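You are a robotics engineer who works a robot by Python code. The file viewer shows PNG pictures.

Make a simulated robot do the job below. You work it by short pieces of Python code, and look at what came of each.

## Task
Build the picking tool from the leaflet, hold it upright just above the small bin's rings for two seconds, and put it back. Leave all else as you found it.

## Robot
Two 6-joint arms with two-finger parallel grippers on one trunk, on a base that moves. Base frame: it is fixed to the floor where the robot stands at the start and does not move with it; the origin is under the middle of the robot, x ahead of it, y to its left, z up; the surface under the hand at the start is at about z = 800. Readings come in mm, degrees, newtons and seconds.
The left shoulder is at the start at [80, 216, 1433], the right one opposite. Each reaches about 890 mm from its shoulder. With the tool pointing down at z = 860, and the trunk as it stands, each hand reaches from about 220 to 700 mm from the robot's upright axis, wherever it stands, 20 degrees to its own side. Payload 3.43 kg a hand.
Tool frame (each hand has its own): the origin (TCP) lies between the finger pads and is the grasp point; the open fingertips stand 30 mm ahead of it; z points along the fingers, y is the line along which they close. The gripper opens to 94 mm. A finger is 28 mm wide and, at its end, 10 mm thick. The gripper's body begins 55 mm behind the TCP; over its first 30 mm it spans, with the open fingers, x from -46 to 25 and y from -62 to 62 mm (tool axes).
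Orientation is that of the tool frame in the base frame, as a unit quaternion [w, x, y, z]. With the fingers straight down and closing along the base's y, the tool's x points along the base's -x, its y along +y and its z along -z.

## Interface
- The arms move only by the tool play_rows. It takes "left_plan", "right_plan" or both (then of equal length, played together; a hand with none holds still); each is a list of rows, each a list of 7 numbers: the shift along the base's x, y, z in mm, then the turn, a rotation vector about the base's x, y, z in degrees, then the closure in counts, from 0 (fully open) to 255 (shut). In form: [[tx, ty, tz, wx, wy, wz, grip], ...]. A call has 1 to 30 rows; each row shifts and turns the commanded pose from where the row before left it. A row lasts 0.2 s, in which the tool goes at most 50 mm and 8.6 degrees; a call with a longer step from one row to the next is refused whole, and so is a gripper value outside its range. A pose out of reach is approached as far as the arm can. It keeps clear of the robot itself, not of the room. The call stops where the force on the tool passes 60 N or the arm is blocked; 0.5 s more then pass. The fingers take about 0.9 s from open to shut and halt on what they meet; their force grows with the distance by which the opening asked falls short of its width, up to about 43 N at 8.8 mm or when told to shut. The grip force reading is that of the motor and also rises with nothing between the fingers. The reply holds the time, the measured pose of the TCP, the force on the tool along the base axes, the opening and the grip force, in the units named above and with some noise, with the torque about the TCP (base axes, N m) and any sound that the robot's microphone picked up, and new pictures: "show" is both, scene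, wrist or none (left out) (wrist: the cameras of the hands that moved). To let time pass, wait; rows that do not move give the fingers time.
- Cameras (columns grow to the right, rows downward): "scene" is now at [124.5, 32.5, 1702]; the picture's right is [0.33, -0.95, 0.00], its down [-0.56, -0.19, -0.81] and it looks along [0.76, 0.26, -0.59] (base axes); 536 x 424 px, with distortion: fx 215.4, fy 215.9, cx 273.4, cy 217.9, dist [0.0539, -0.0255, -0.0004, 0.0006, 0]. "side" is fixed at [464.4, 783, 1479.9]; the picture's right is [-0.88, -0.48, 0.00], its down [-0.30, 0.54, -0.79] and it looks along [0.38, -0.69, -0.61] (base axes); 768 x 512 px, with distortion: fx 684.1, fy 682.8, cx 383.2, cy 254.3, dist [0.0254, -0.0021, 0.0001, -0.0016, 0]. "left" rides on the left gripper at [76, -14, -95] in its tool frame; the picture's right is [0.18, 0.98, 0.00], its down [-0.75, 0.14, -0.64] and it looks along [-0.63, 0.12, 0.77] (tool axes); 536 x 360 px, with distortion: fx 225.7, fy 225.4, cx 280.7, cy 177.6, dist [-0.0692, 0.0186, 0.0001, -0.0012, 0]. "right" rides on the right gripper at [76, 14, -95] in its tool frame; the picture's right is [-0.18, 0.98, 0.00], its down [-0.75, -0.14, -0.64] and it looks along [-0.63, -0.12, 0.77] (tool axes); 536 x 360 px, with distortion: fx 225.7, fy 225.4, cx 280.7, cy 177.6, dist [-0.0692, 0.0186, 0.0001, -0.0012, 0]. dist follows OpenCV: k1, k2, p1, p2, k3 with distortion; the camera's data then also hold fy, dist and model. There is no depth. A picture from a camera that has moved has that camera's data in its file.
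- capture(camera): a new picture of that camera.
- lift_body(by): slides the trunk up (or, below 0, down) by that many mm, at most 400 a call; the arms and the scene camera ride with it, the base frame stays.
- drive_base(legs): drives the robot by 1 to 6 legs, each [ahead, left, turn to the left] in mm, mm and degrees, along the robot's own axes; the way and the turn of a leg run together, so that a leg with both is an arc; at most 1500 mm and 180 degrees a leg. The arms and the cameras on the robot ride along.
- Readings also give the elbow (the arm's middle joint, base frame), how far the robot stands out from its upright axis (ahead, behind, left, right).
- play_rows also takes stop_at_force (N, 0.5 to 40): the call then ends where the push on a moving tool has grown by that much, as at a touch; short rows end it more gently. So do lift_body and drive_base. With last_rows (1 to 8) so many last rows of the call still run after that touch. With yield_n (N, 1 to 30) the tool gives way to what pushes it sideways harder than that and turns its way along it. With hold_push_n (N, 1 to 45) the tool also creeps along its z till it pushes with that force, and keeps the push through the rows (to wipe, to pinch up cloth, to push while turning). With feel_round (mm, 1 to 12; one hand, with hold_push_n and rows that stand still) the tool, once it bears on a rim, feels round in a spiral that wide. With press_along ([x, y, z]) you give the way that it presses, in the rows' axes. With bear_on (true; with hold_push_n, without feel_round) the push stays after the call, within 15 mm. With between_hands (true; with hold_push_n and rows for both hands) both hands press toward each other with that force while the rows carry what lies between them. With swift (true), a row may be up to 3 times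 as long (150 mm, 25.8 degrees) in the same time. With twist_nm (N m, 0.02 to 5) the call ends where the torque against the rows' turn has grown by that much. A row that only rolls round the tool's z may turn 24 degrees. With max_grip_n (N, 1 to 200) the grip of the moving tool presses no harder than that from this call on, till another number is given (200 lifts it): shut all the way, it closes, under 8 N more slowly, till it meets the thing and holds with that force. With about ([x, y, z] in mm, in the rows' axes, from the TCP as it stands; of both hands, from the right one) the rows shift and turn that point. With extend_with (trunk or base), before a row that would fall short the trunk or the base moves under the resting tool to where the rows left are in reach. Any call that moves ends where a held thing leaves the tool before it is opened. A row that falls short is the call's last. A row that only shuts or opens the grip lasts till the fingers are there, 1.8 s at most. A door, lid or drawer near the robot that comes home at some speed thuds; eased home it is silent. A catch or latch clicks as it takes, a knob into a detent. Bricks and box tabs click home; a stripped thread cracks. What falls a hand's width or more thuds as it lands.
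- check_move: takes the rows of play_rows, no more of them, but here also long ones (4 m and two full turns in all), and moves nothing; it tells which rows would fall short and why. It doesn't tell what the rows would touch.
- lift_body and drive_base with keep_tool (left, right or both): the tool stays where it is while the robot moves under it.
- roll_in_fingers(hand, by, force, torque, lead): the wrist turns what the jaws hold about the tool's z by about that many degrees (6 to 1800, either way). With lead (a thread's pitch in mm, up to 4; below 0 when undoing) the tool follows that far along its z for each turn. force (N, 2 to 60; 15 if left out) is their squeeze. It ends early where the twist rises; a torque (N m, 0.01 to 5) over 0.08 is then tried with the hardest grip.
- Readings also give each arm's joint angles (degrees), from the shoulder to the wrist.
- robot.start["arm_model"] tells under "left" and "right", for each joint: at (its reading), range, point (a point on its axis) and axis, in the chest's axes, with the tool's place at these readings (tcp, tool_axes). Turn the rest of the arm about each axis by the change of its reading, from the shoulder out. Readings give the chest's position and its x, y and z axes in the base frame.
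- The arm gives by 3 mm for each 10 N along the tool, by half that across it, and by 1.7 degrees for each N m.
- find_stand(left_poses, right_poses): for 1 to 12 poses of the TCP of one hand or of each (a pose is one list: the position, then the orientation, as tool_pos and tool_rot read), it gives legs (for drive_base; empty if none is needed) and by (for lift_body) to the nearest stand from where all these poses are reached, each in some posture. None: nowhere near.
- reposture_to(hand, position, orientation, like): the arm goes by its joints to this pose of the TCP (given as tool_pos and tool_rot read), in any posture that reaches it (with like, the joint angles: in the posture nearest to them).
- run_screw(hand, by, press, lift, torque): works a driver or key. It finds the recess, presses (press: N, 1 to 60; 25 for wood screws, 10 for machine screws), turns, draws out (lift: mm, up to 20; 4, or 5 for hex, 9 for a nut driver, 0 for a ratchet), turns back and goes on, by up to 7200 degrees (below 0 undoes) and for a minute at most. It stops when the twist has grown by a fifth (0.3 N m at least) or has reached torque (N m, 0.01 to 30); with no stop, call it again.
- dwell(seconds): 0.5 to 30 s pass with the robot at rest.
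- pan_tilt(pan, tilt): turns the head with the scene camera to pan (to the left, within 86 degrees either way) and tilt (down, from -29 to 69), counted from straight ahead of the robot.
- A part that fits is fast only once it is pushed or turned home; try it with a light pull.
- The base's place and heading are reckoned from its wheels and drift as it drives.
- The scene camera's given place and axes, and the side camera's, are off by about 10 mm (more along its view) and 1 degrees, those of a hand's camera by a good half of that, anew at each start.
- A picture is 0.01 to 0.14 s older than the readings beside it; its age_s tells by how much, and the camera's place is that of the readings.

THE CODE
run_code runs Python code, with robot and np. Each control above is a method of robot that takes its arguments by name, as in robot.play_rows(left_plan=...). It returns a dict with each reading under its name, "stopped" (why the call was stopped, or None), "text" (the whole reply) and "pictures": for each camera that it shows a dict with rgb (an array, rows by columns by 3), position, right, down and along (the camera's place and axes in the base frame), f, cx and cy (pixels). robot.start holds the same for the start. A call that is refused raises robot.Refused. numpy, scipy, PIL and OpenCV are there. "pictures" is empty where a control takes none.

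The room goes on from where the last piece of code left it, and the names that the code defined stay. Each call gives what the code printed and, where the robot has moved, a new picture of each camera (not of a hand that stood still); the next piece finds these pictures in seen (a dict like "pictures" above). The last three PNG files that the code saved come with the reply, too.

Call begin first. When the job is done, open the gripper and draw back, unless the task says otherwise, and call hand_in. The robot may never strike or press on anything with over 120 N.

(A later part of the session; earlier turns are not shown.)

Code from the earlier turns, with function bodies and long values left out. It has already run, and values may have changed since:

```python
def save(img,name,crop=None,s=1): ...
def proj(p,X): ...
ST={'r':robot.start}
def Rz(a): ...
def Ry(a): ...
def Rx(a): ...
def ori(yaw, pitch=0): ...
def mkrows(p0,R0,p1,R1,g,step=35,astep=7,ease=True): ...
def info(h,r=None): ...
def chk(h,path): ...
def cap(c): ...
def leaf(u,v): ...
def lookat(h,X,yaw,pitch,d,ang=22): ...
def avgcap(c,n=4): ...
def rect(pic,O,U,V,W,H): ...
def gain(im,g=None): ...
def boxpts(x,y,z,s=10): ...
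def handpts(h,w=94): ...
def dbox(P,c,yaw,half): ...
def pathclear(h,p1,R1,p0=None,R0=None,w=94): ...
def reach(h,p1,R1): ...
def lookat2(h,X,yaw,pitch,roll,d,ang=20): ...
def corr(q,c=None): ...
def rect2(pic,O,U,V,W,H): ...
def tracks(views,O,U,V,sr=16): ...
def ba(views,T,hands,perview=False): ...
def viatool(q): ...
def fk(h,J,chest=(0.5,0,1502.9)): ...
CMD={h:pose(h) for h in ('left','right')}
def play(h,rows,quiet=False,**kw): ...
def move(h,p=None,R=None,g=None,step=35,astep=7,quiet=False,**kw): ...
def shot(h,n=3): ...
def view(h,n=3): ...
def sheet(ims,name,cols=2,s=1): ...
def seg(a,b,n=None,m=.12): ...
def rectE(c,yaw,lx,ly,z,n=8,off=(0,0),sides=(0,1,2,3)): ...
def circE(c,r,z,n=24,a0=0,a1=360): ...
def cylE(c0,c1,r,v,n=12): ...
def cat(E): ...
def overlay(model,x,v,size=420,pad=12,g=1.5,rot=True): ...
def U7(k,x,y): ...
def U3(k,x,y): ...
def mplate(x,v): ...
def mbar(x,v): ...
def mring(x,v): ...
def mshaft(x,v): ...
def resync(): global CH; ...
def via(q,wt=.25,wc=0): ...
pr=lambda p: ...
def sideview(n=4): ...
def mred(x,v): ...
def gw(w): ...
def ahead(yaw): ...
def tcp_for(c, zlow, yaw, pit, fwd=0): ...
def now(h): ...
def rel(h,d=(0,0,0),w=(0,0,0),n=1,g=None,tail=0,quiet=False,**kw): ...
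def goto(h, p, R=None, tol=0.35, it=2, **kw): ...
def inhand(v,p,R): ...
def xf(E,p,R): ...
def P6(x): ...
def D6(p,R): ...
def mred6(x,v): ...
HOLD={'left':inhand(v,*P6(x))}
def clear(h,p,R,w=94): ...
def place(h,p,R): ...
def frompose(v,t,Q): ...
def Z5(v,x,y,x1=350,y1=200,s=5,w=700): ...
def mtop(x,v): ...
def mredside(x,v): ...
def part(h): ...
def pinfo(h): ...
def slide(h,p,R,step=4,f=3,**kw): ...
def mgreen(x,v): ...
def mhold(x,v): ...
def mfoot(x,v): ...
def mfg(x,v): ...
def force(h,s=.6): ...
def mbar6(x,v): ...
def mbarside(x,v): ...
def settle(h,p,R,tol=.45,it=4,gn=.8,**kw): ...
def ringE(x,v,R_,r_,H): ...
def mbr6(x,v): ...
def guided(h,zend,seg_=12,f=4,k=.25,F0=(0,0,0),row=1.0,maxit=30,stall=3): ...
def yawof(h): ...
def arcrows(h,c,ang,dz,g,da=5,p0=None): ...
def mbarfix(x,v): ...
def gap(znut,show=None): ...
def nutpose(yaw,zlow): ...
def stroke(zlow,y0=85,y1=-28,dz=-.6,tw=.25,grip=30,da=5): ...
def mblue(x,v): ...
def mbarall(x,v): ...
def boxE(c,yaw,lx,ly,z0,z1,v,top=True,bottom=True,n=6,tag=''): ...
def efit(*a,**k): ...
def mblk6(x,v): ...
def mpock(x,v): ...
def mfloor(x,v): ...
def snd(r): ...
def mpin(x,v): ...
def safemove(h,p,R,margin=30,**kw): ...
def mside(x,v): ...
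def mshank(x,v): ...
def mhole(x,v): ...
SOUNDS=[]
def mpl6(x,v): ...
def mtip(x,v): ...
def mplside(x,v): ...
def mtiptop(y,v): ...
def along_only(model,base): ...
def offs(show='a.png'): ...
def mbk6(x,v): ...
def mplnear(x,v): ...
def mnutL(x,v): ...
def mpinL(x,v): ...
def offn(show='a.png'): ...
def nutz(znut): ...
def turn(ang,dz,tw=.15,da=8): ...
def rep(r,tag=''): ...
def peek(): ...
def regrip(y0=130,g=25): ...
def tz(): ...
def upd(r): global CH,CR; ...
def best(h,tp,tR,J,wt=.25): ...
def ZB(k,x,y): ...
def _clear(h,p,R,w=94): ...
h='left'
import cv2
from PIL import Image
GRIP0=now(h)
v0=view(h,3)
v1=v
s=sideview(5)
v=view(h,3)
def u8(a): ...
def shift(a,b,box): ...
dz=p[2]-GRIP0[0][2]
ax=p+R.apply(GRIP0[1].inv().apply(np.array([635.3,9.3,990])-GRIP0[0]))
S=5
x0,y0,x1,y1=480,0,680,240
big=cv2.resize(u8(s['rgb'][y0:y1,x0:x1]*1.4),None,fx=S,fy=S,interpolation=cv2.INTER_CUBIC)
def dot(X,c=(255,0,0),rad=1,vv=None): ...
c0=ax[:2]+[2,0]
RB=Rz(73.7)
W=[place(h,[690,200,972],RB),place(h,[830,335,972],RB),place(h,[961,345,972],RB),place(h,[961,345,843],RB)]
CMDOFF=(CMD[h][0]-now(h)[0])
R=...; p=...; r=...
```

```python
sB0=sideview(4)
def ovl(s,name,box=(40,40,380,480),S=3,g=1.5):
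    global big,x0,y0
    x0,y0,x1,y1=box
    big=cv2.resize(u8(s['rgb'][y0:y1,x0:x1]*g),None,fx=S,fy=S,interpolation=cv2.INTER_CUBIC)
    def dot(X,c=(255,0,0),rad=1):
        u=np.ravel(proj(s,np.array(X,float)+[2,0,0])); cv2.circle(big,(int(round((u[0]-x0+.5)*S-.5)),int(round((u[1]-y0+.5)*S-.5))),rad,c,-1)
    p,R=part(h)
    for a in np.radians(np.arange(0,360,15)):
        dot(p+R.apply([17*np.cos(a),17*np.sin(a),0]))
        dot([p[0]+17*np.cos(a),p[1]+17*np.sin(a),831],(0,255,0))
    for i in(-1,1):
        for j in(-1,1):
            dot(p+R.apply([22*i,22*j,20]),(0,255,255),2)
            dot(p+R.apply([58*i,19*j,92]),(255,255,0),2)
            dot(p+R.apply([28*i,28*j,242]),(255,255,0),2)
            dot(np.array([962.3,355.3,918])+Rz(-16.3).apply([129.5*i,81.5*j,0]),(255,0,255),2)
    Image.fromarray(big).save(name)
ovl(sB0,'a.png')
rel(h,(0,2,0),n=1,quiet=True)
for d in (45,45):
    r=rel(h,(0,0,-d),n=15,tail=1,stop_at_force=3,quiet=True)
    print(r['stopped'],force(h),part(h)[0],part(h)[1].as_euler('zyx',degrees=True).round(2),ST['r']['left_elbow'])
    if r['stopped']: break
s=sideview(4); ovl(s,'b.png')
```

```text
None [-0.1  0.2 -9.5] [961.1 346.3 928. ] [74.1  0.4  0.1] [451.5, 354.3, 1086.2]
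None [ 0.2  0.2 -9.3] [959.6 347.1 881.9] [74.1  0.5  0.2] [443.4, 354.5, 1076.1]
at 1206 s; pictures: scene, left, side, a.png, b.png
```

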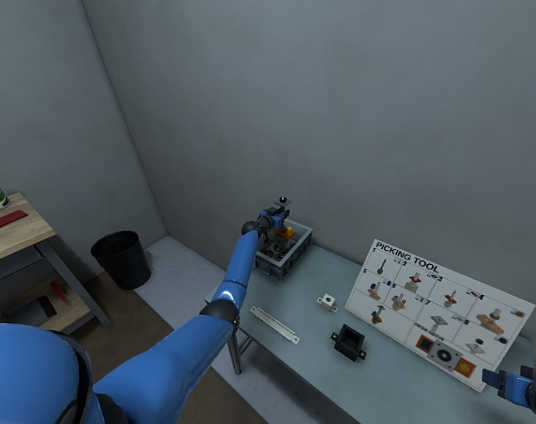

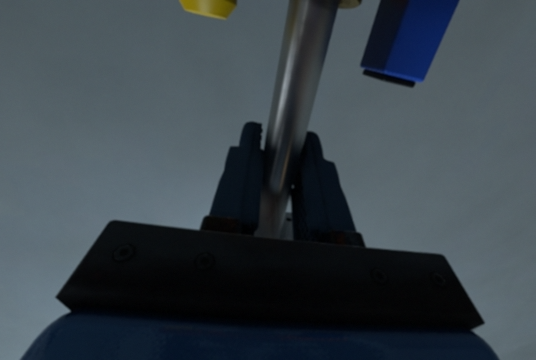

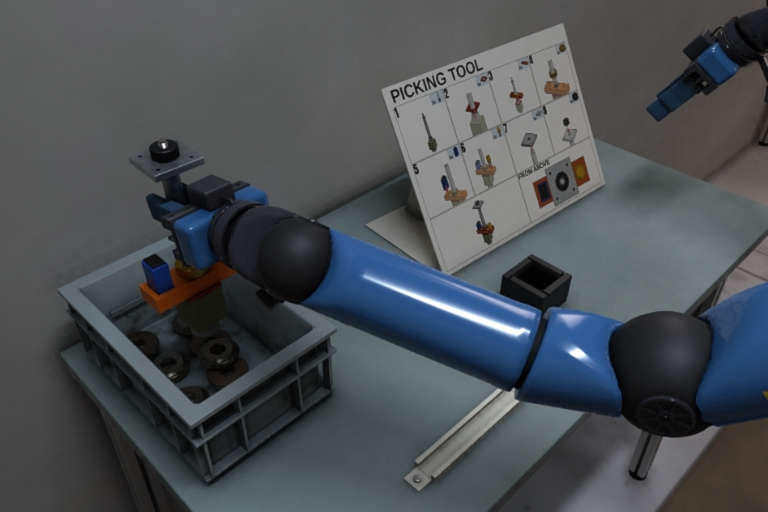

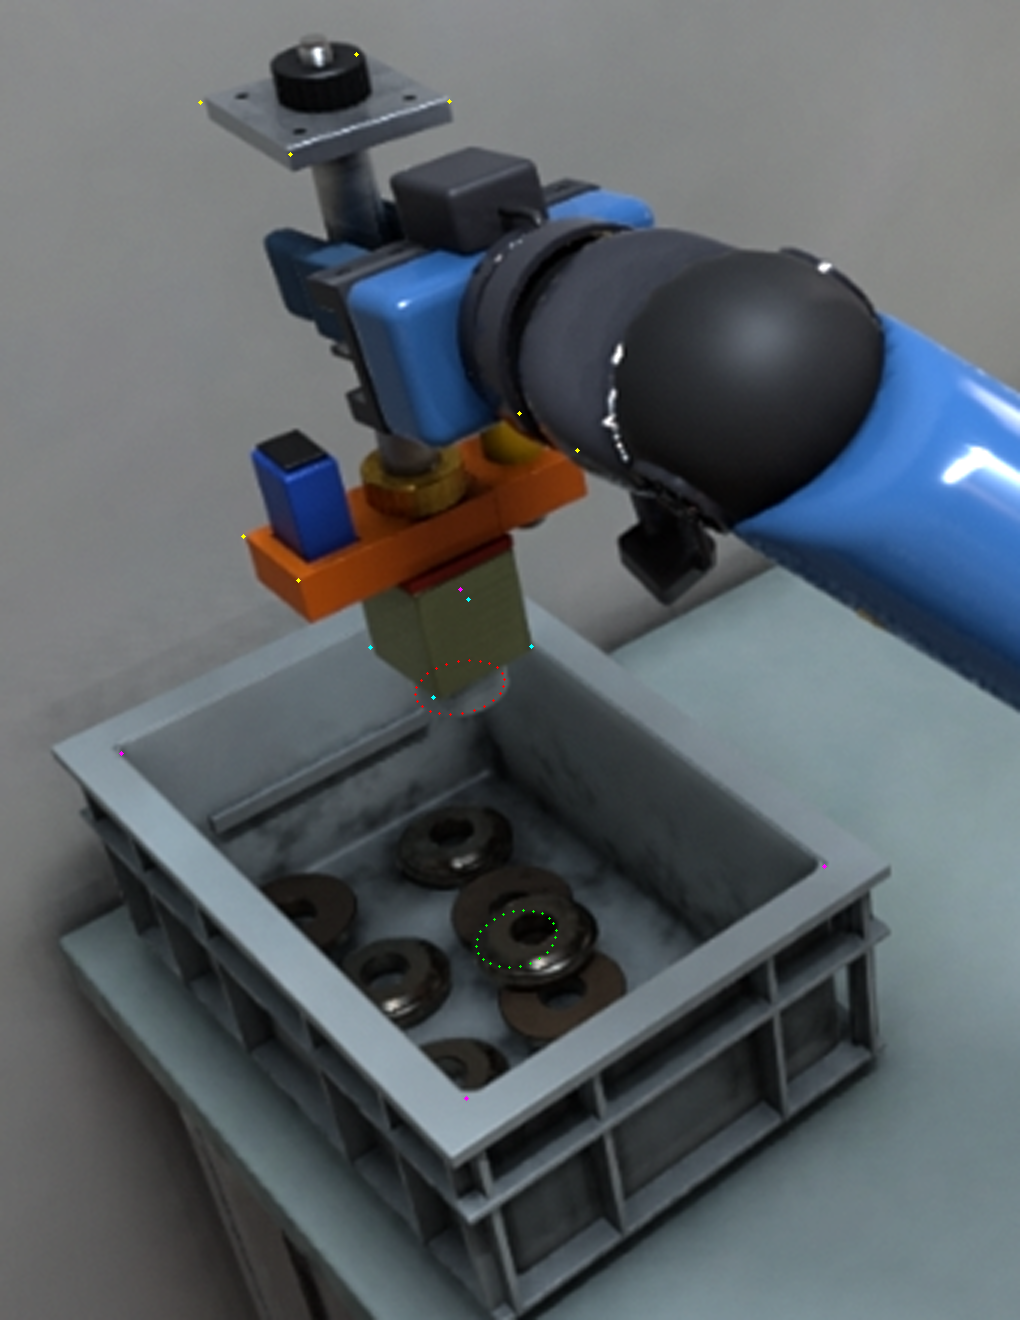

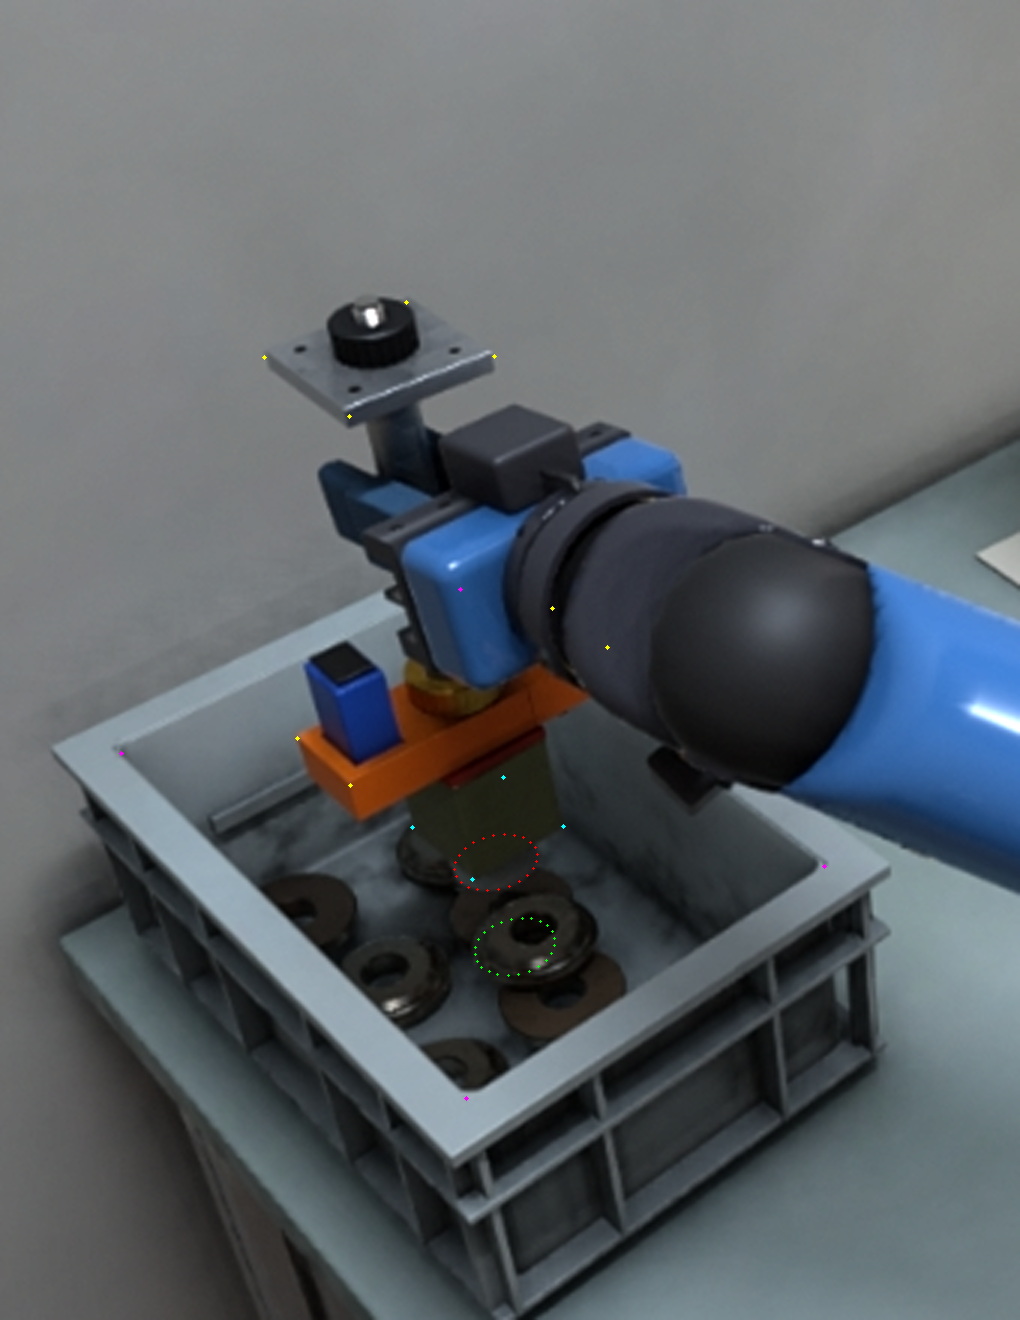

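```python
def st(): return (part(h)[0],part(h)[1].as_euler('zyx',degrees=True).round(2),ST['r']['time_s'])
rel(h,(1,-2,0),n=1,quiet=True)
for d in (12,13):
    r=rel(h,(0,0,-d),n=8,tail=1,stop_at_force=2.5,quiet=True)
    print(r['stopped'],st()); 
    print(force(h,3.0),st())
    if r['stopped']: break
s=sideview(5); ovl(s,'a.png',box=(100,220,320,420),S=5,g=2.2)
```

```text
None (array([961.1, 344.4, 870.2]), array([74.1,  0.4,  0.2]), 1208.1)
[-0.1 -0.  -9.2] (array([961.1, 344.3, 870.2]), array([74.1,  0.4,  0.1]), 1211.1)
None (array([961.4, 344.4, 857.4]), array([74. ,  0.5,  0.1]), 1213.1)
[ 0.   0.  -9.2] (array([962.1, 344.2, 858.6]), array([74.1,  0.4,  0.1]), 1216.1)
at 1216 s; pictures: scene, left, side, a.png
```

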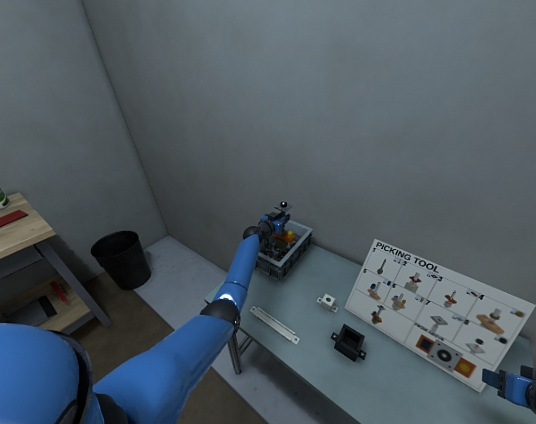

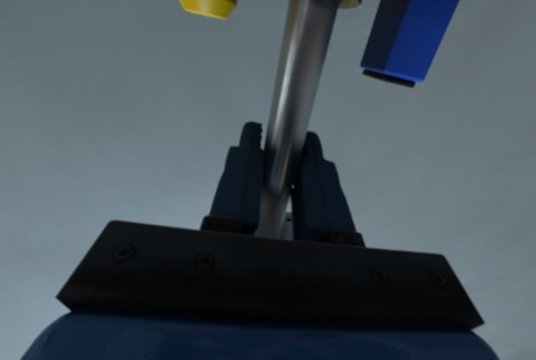

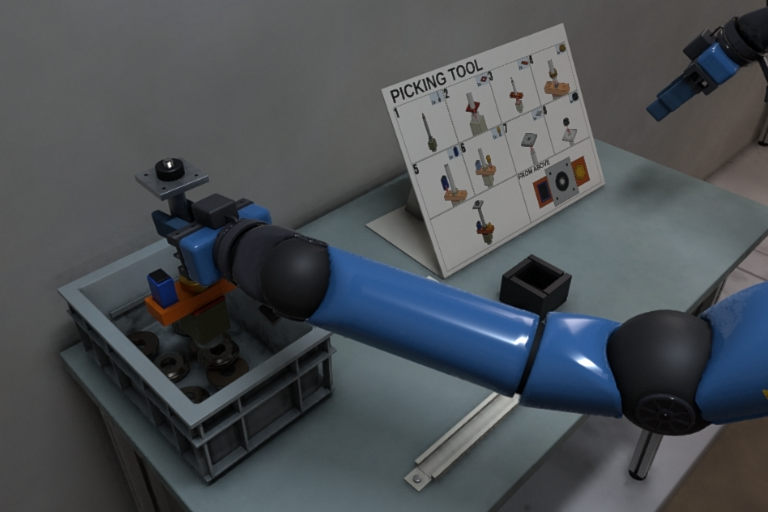

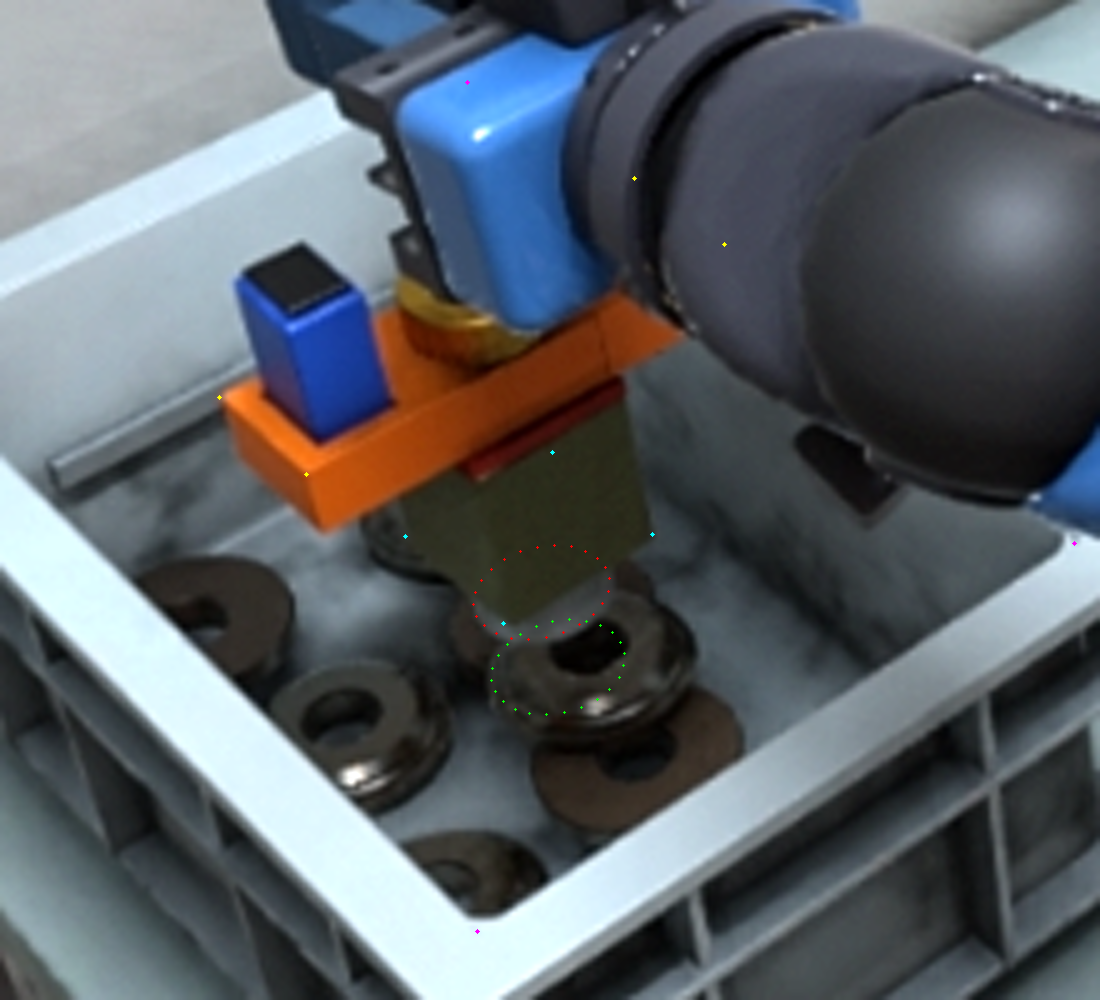

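```python
for d,t in ((6,1.5),(6,3.5)):
    r=rel(h,(0,0,-d),n=6,tail=1,stop_at_force=2.5,quiet=True)
    print(r['stopped'],st()); 
    F=force(h,t); print(F,st())
    if r['stopped'] or abs(F[2]+9.2)>.4: break
s=sideview(5); ovl(s,'a.png',box=(100,220,320,420),S=5,g=2.2)
print(SOUNDS[-3:])
```

```text
None (array([961.8, 344.5, 852.6]), array([74. ,  0.3,  0.2]), 1218.0)
[ 0.  -0.  -9.3] (array([961.7, 344.6, 852.6]), array([74.1,  0.4,  0.2]), 1219.5)
None (array([962.5, 344.5, 846. ]), array([74.1,  0.4,  0.2]), 1221.3)
[ 0.2  0.  -9.2] (array([962.5, 344. , 846.5]), array([74.1,  0.4,  0.1]), 1224.8)
[]
at 1225 s; pictures: scene, left, side, a.png
```

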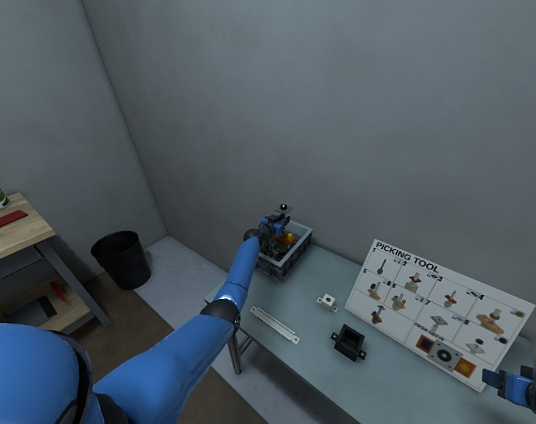

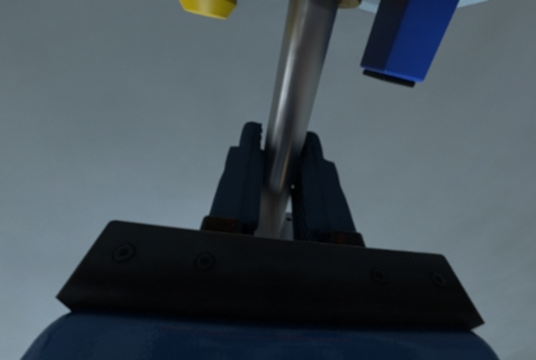

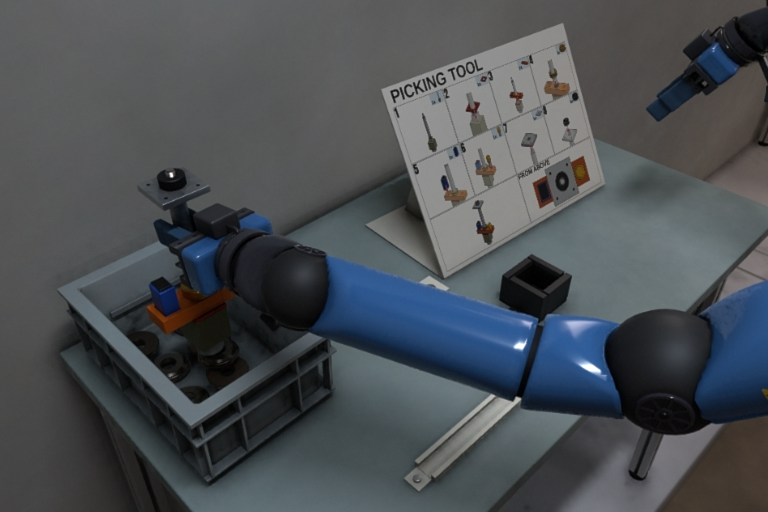

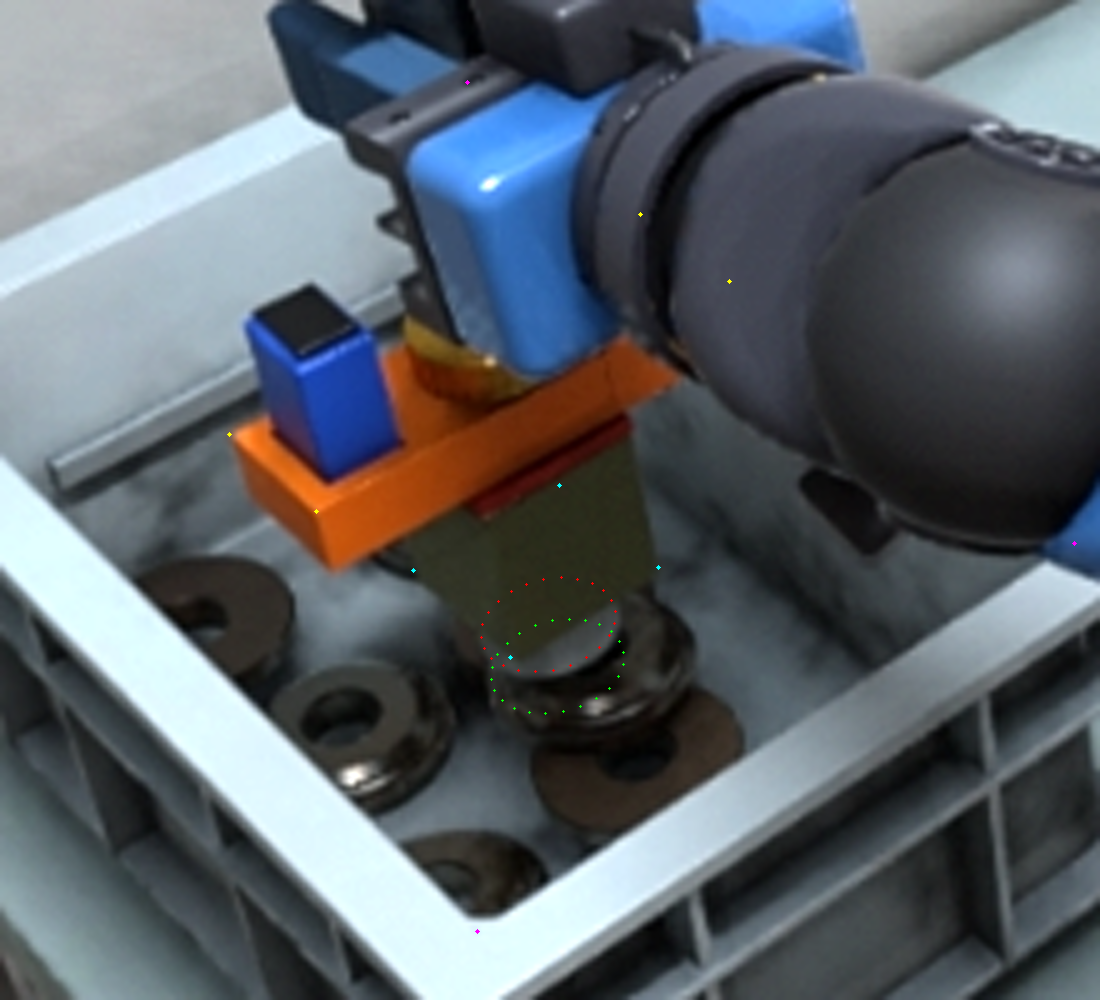

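```python
r=rel(h,(0,0,40),n=10,tail=1,stop_at_force=4,quiet=True); print(r['stopped'],force(h),st())
r=rel(h,(0,0,86),n=9,tail=1,quiet=True); print(r['stopped'],force(h),st())
s=sideview(4)
sheet([u8(sB0['rgb'][280:420,110:280]*2),u8(s['rgb'][280:420,110:280]*2)],'a.png',2,4)
if abs(force(h)[2]+9.2)<.6:
  RH=Rz(72.8)
  for p,R in [place(h,[830,335,972],RB),place(h,[690,200,972],RB),place(h,[635,9.0,972],RH),place(h,[635,9.0,885],RH)]:
    r=move(h,p,R,step=16,astep=2,quiet=True)
    print(r['stopped'],st(),ST['r'][h+'_grip_width'],ST['r'][h+'_wrist_force'])
    if r['stopped']: break
  print(force(h),st())
```

```text
None [-0.2  0.1 -9.3] (array([961.6, 344.2, 886.8]), array([74.1,  0.4,  0.1]), 1228.0)
None [-0.1  0.  -9.4] (array([963.2, 344.6, 972.8]), array([74.1,  0.4,  0.1]), 1230.8)
None (array([829.9, 336.4, 974.5]), array([74.1,  0.4,  0.1]), 1234.1) 22.3 [0.5, -0.1, -10.4]
None (array([690.3, 199.8, 973.6]), array([74. ,  0.3,  0.1]), 1238.2) 22.3 [0.1, -0.2, -8.6]
None (array([634.8,   6.9, 971.6]), array([73.2,  0.5, -0.2]), 1241.7) 22.3 [-0.7, -1.0, -9.2]
None (array([634.9,   8.6, 885.9]), array([73.2,  0.6,  0.2]), 1243.5) 22.3 [0.1, -0.9, -8.3]
[-0.2  0.  -9.6] (array([634.6,   8.5, 886.1]), array([73.2,  0.7,  0.3]), 1244.1)
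at 1244 s; pictures: scene, left, side, a.png
```

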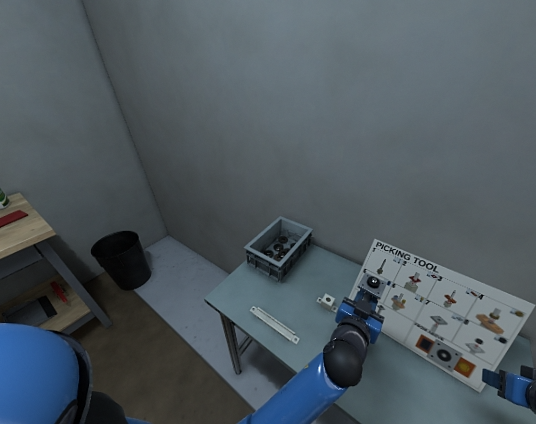

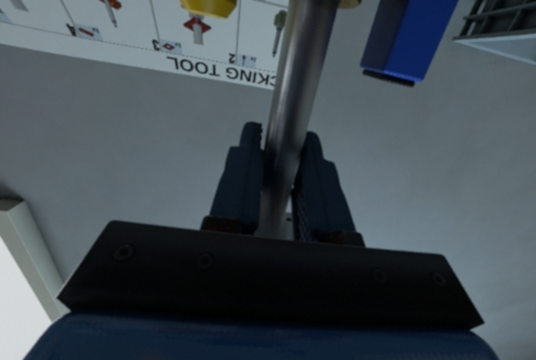

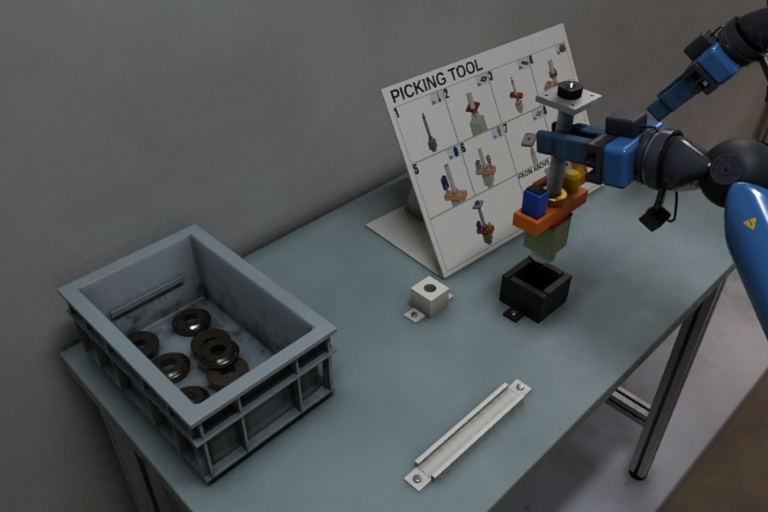

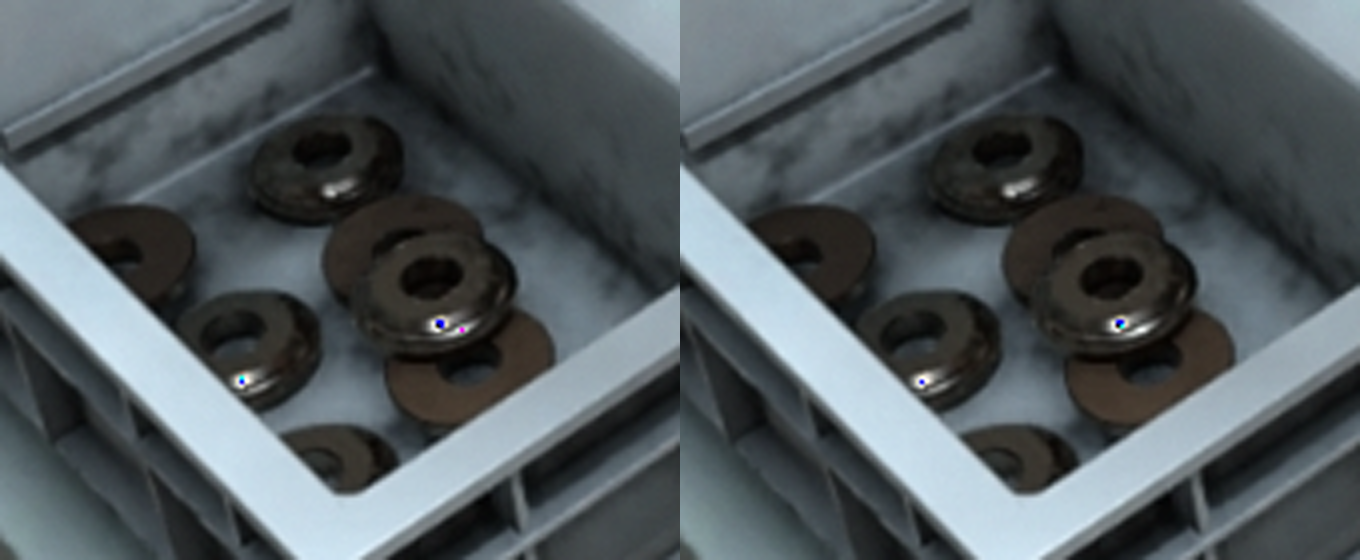

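```python
p,R=place(h,[635,9.0,875],Rz(72.5)); settle(h,p,R,it=3)
print(st()); FW=force(h,1.5); print(FW)
res=guided(h,814,seg_=12,f=3,F0=FW,row=1.5)
print(res,st())
s=sideview(3); save(u8(s['rgb']*1.4),'a.png',(440,100,680,340),4)
```

```text
settle 2 err [ 0.2 -0.  -0.2] [0.18, 0.12, 0.2]
(array([634.8,   9.6, 874.8]), array([72.7,  0.1,  0.2]), 1246.6)
[ 0.   0.1 -9.4]
[634.6   9.1 862.2] F [-0.2 -0.1 -0.3] T [-0.02, 0.07, 0.0]  []
[633.6   9.  851.4] F [-0.   0.1  0.4] T [-0.02, 0.08, 0.01]  []
[635.5  10.  839.2] F [0.4 0.1 0.2] T [0.01, 0.06, 0.0]  []
[635.1  10.9 828.5] F [ 0.3 -0.4  1.1] T [-0.01, -0.05, -0.02]  []
[635.3   9.  815. ] F [0.  0.1 0.2] T [0.03, 0.07, -0.02]  []
[635.   10.1 813.6] F [ 0.1 -0.8  0.1] T [-0.04, 0.06, 0.01]  []
done (array([635. ,  10.1, 813.6]), array([72.7,  0.1,  0.2]), 1261.9)
at 1262 s; pictures: scene, left, side, a.png
```

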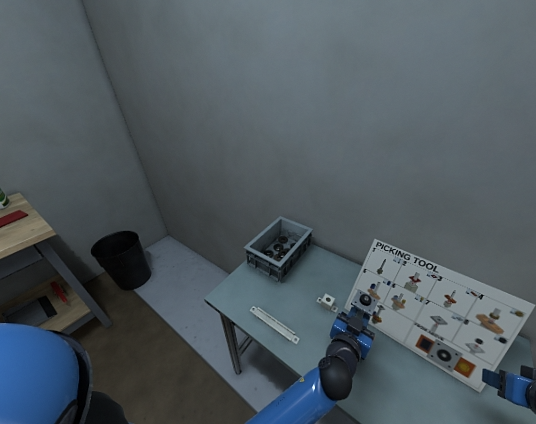

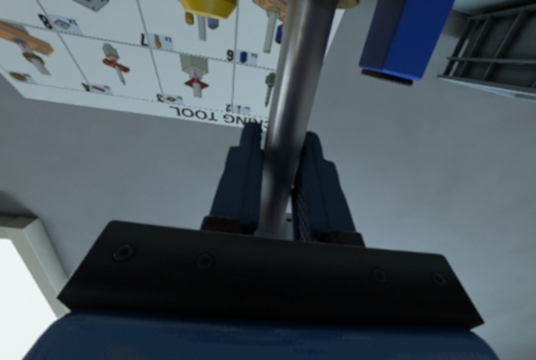

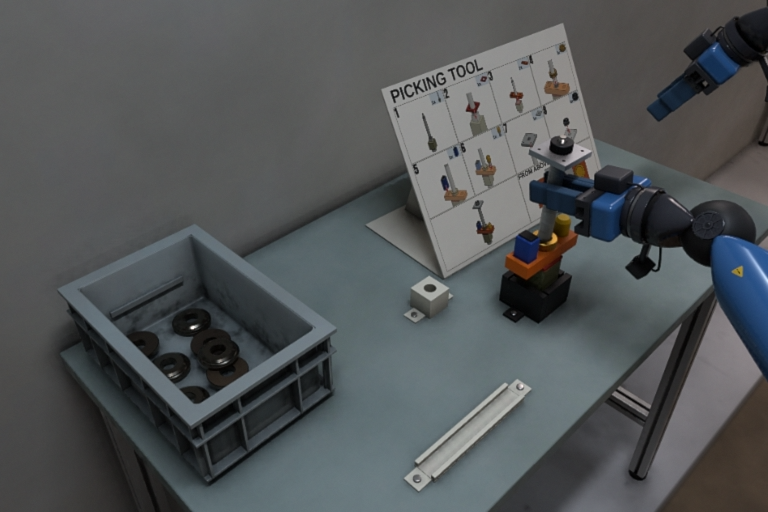

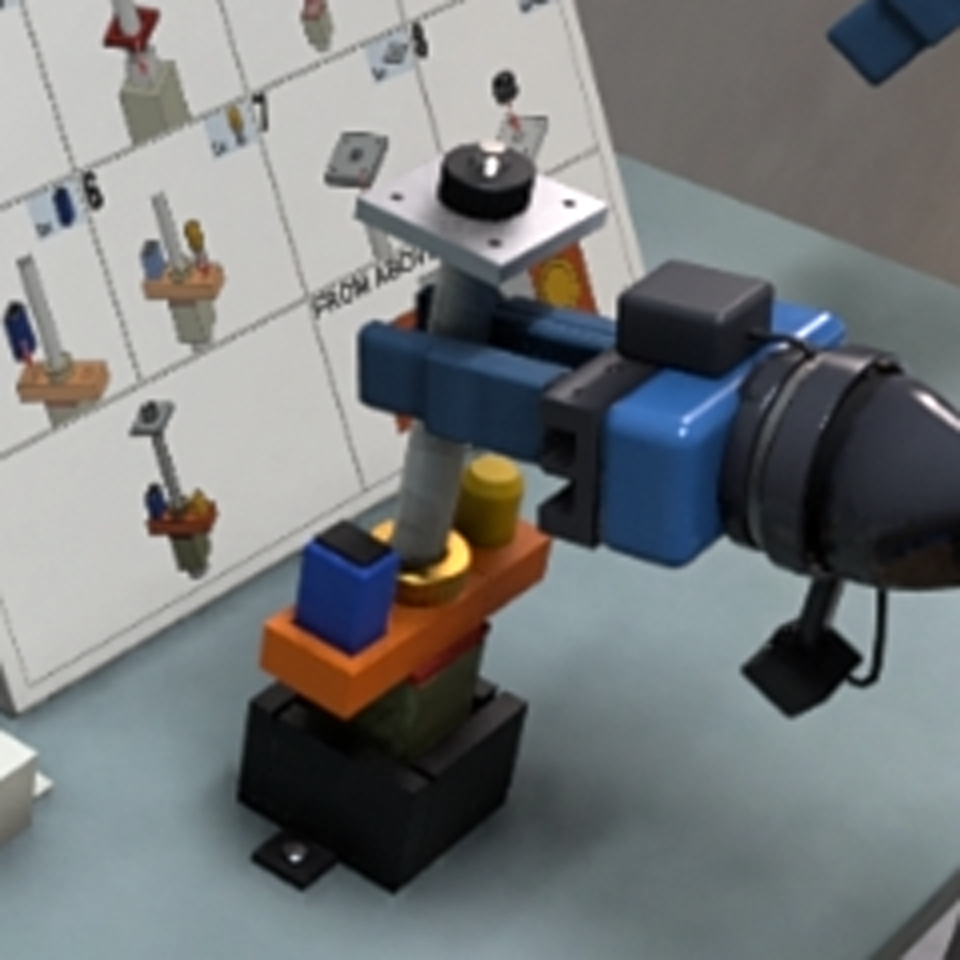

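```python
rel(h,(0,-.5,0),quiet=True)
for i in range(9):
    r=rel(h,(0,0,-1.5),n=2,tail=1,stop_at_force=8,quiet=True)
    F=force(h,.6); print(r['stopped'],F,st(),ST['r'][h+'_ft_torque'])
    if F[2]>-1.0: break
```

```text
None [-0.  -0.2 -9.6] (array([634.4,   9.2, 811.1]), array([72.7,  0.1,  0.3]), 1263.8) [0.01, 0.1, -0.04]
None [-0.3 -0.1 -9.1] (array([635.6,   9.4, 810.1]), array([72.7,  0.1,  0.3]), 1265.2) [0.02, 0.05, 0.02]
None [ 0.5  0.1 -9.5] (array([634.8,   9.3, 808.4]), array([72.7,  0. ,  0.2]), 1266.6) [-0.04, 0.03, -0.05]
None [ 1.3  0.1 -4.3] (array([634.6,   9.3, 808.4]), array([72.5, -0.2,  0.2]), 1268.0) [0.04, -0.04, -0.02]
None [1.  0.5 3.2] (array([635.3,   9.6, 807.8]), array([72.7, -0.2,  0.4]), 1269.4) [0.12, -0.02, -0.02]
at 1269 s; pictures: scene, left, side
```

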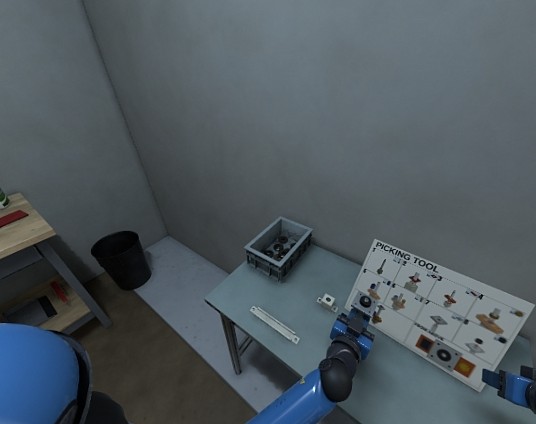

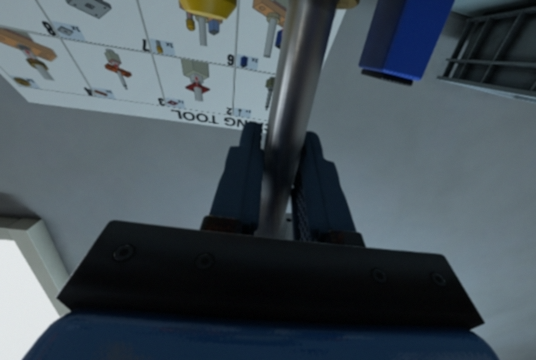

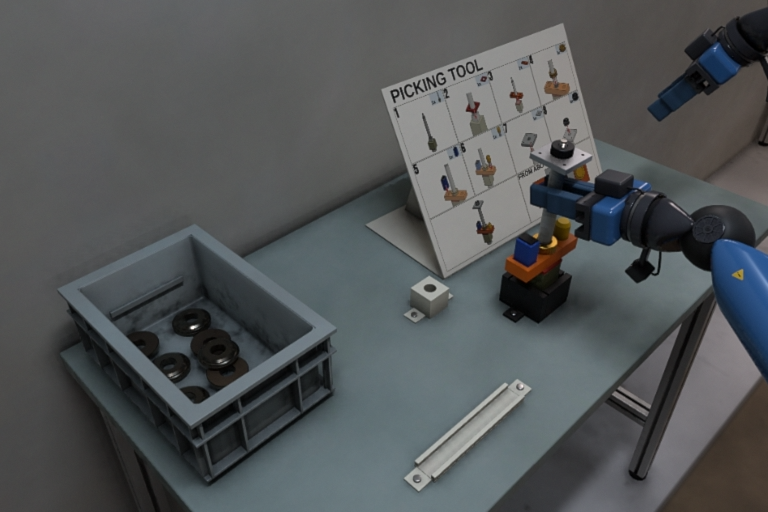

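```python
rel(h,g=gw(28),n=1,tail=2,quiet=True); print(force(h),ST['r'][h+'_grip_width'])
rel(h,g=gw(56),n=1,tail=2,quiet=True); print(force(h),ST['r'][h+'_grip_width'])
r=rel(h,-75*ahead(-17),n=15,tail=1,stop_at_force=4,quiet=True); print(r['stopped'],now(h)[0])
CMD[h]=now(h)
print(safemove(h,np.array([504,41,964.]),ori(-15,60),margin=25,g=0,step=15,quiet=True))
print(force(h,1.5),ST['r'][h+'_grip_width'])
v=view(h,4); s=sideview(4)
big=cv2.resize(u8(v['rgb']*1.2),None,fx=4,fy=4,interpolation=cv2.INTER_CUBIC)
def dv(X,c):
    u=np.ravel(proj(v,np.array(X,float))); cv2.circle(big,(int(round(u[0]*4+1.5)),int(round(u[1]*4+1.5))),2,c,-1)
for i in(-1,1):
    for z in(880,900): dv(np.array([635.3,9,z])+Rz(72.7).apply([58*i,19,0]),(0,255,0))
    dv(np.array([635.3,9,1050])+Rz(72.7).apply([28*i,28,0]),(0,255,0))
    dv(np.array([635.3,9,876])+Rz(72.7).apply([22*i,22,0]),(0,255,0))
Image.fromarray(np.ascontiguousarray(big[::-1,::-1][440:1440,650:1450])).save('a.png')
save(u8(s['rgb']*1.4),'b.png',(440,100,680,340),4)
print(SOUNDS[-3:])
```

```text
[-0.1  0.1 -0.1] 28.3
[-0.  -0.1 -0.1] 56.5
None [557.5  33.1 989.4]
True
[ 0.1 -0.1 -0.1] 94.0
[]
at 1282 s; pictures: scene, left, side, a.png, b.png
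```

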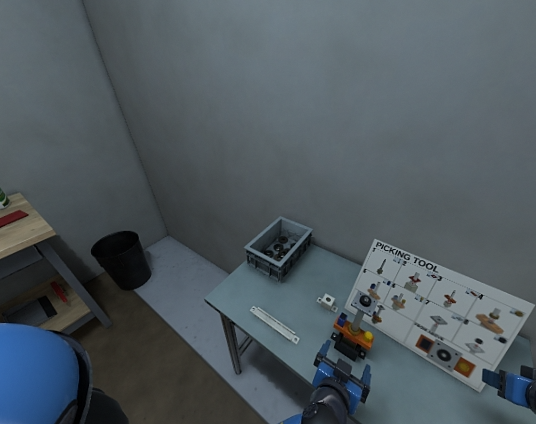

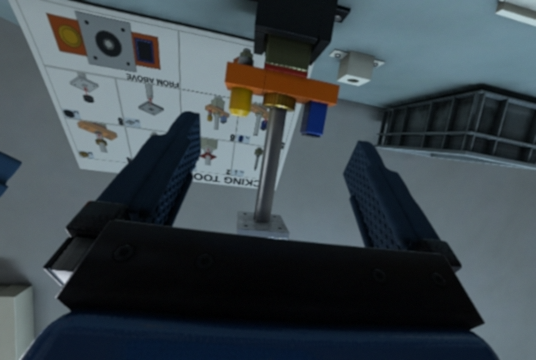

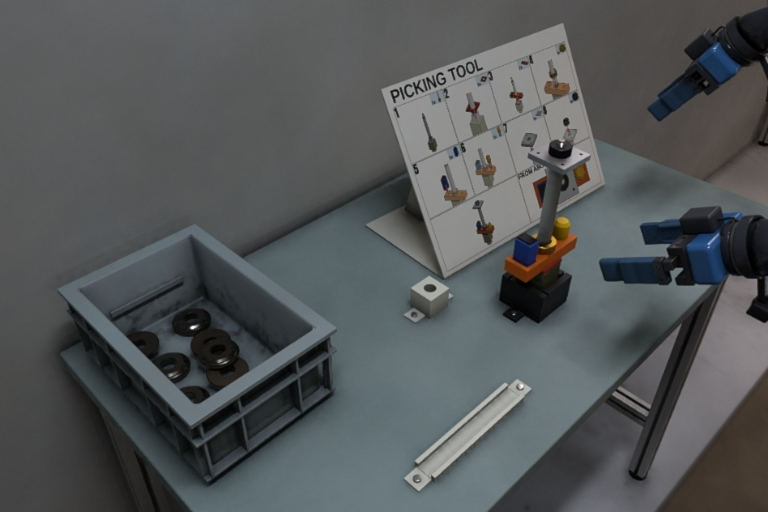

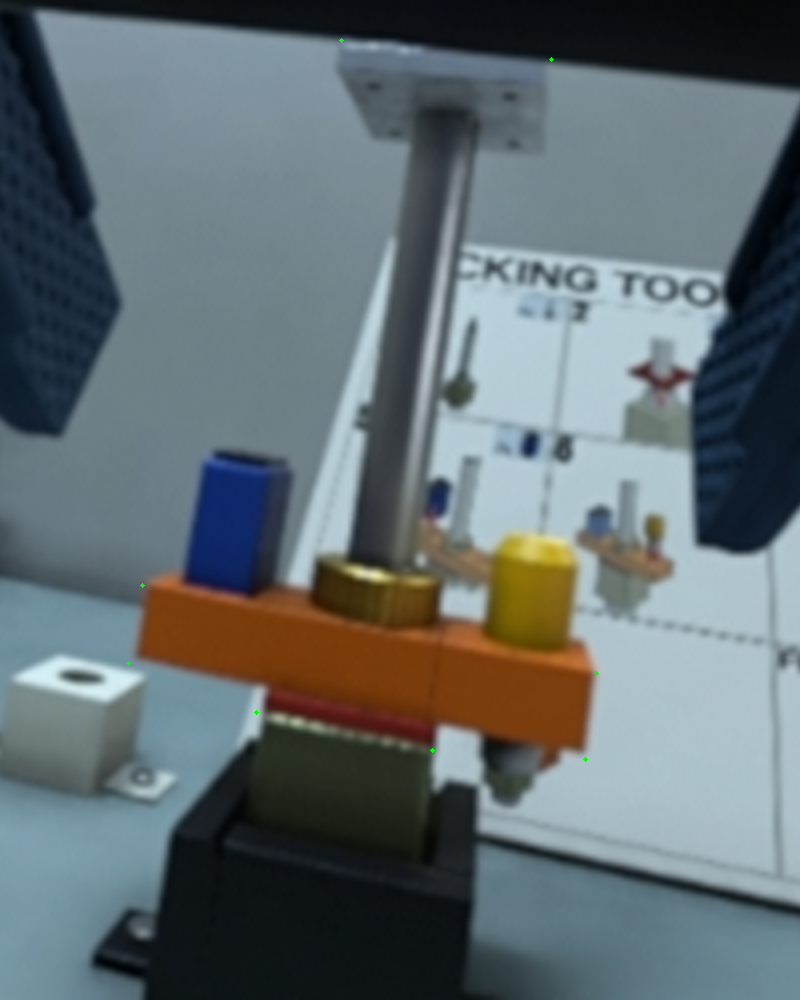

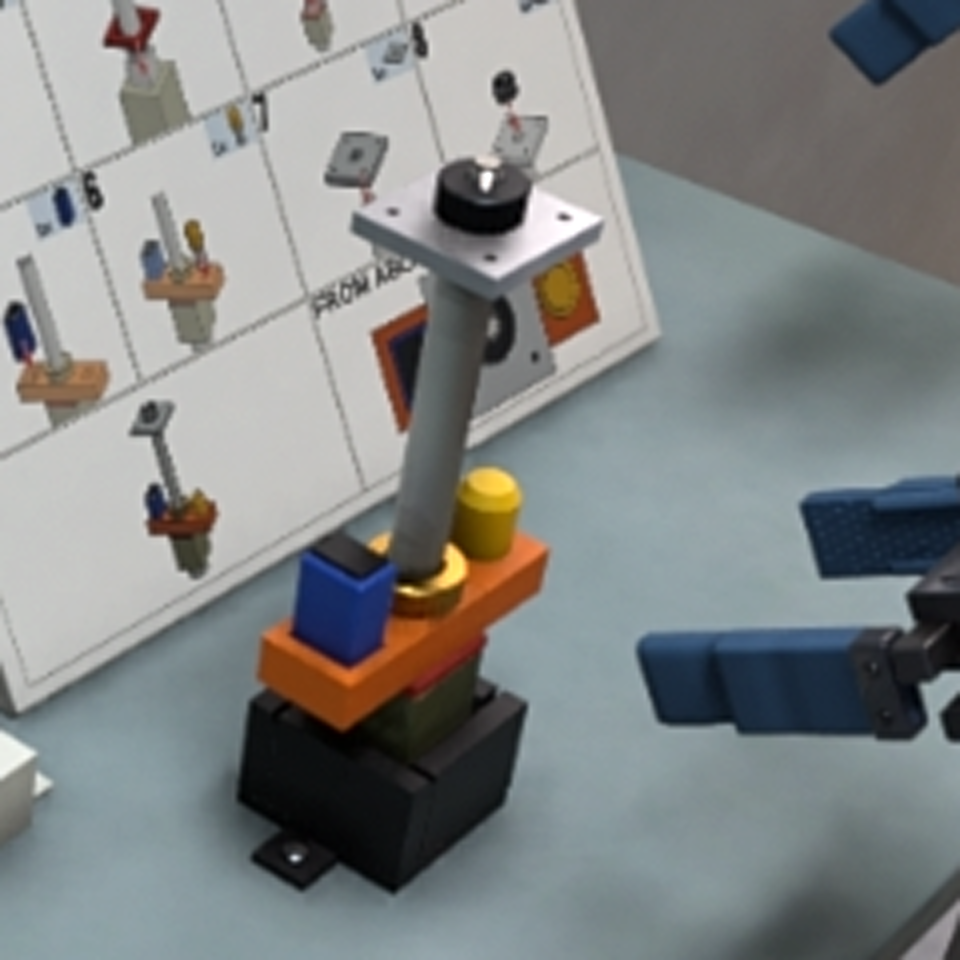

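```python
print(safemove('left',np.array([450,110,1040.]),ori(-5,45),margin=30,g=0,step=20,quiet=True))
CMD['right']=now('right'); p,R=CMD['right']
print(safemove('right',p+[-50,10,20],R,margin=30,g=0,step=15,quiet=True))
rel('right',g=0,n=1,tail=2,quiet=True)
print(force('left',2.0)); print(ST['r']['text'])
s=sideview(4); save(u8(s['rgb']*1.3),'a.png',None,1.6); print(SOUNDS)
```

```text
SKIP left hand would fall short: row 1 (row 1: joint 3 at its end (1 is at the shoulder); short by 3.0 mm and 0.0 degrees; the last pose is in reach with the trunk moved by 50.0 mm; with extend_with the ro
False
SKIP right hand would fall short: row 1 (row 1: joint 5 at its end (1 is at the shoulder); short by 14.0 mm and 0.0 degrees; the last pose is in reach with the trunk moved by 50.0 mm; with extend_with the 
False
[ 0.1 -0.   0.1]
time_s: 1285.6
left_tool_pos: [504.3, 40.4, 966.8]
left_tool_rot: [0.494, 0.115, 0.859, -0.064]
left_wrist_force: [0.1, -0.1, 1.2]
left_mean force: [0.08, -0.01, 0.05]
left_ft_torque: [0.0, 0.04, -0.03]
left_grip_width: 94.0
left_gripper_force: 0.0
left_joint angles: [-55.6, -9.7, 0.0, 126.8, -37.0, -69.1, 38.1]
left_elbow: [165.2, 336.4, 958.9]
right_tool_pos: [546.2, -285.0, 1028.9]
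right_tool_rot: [0.3, 0.04, 0.953, -0.017]
right_wrist_force: [0.5, 0.0, 0.7]
right_mean force: [-0.09, -0.01, 0.13]
right_ft_torque: [0.02, -0.02, -0.01]
right_grip_width: 93.7
right_gripper_force: 0.0
right_joint angles: [31.9, 6.5, 0.0, 136.7, 15.8, -110.4, -17.3]
right_elbow: [242.0, -158.1, 967.2]
trunk travel left (down, up): [-653.0, 187.0]
robot x, y, heading: [97.0, 99.7, 0.0]
stands out: [482.0, 406.0, 376.0, 447.0]
chest position: [97.3, 99.4, 1321.8]
chest axes: [[1.0, -0.0022, -0.0001], [0.0022, 1.0, 0.0001], [0.0001, -0.0001, 1.0]]
head pan, tilt: [19.0, 36.3]
[]
at 1286 s; pictures: scene, right, side, a.png
```

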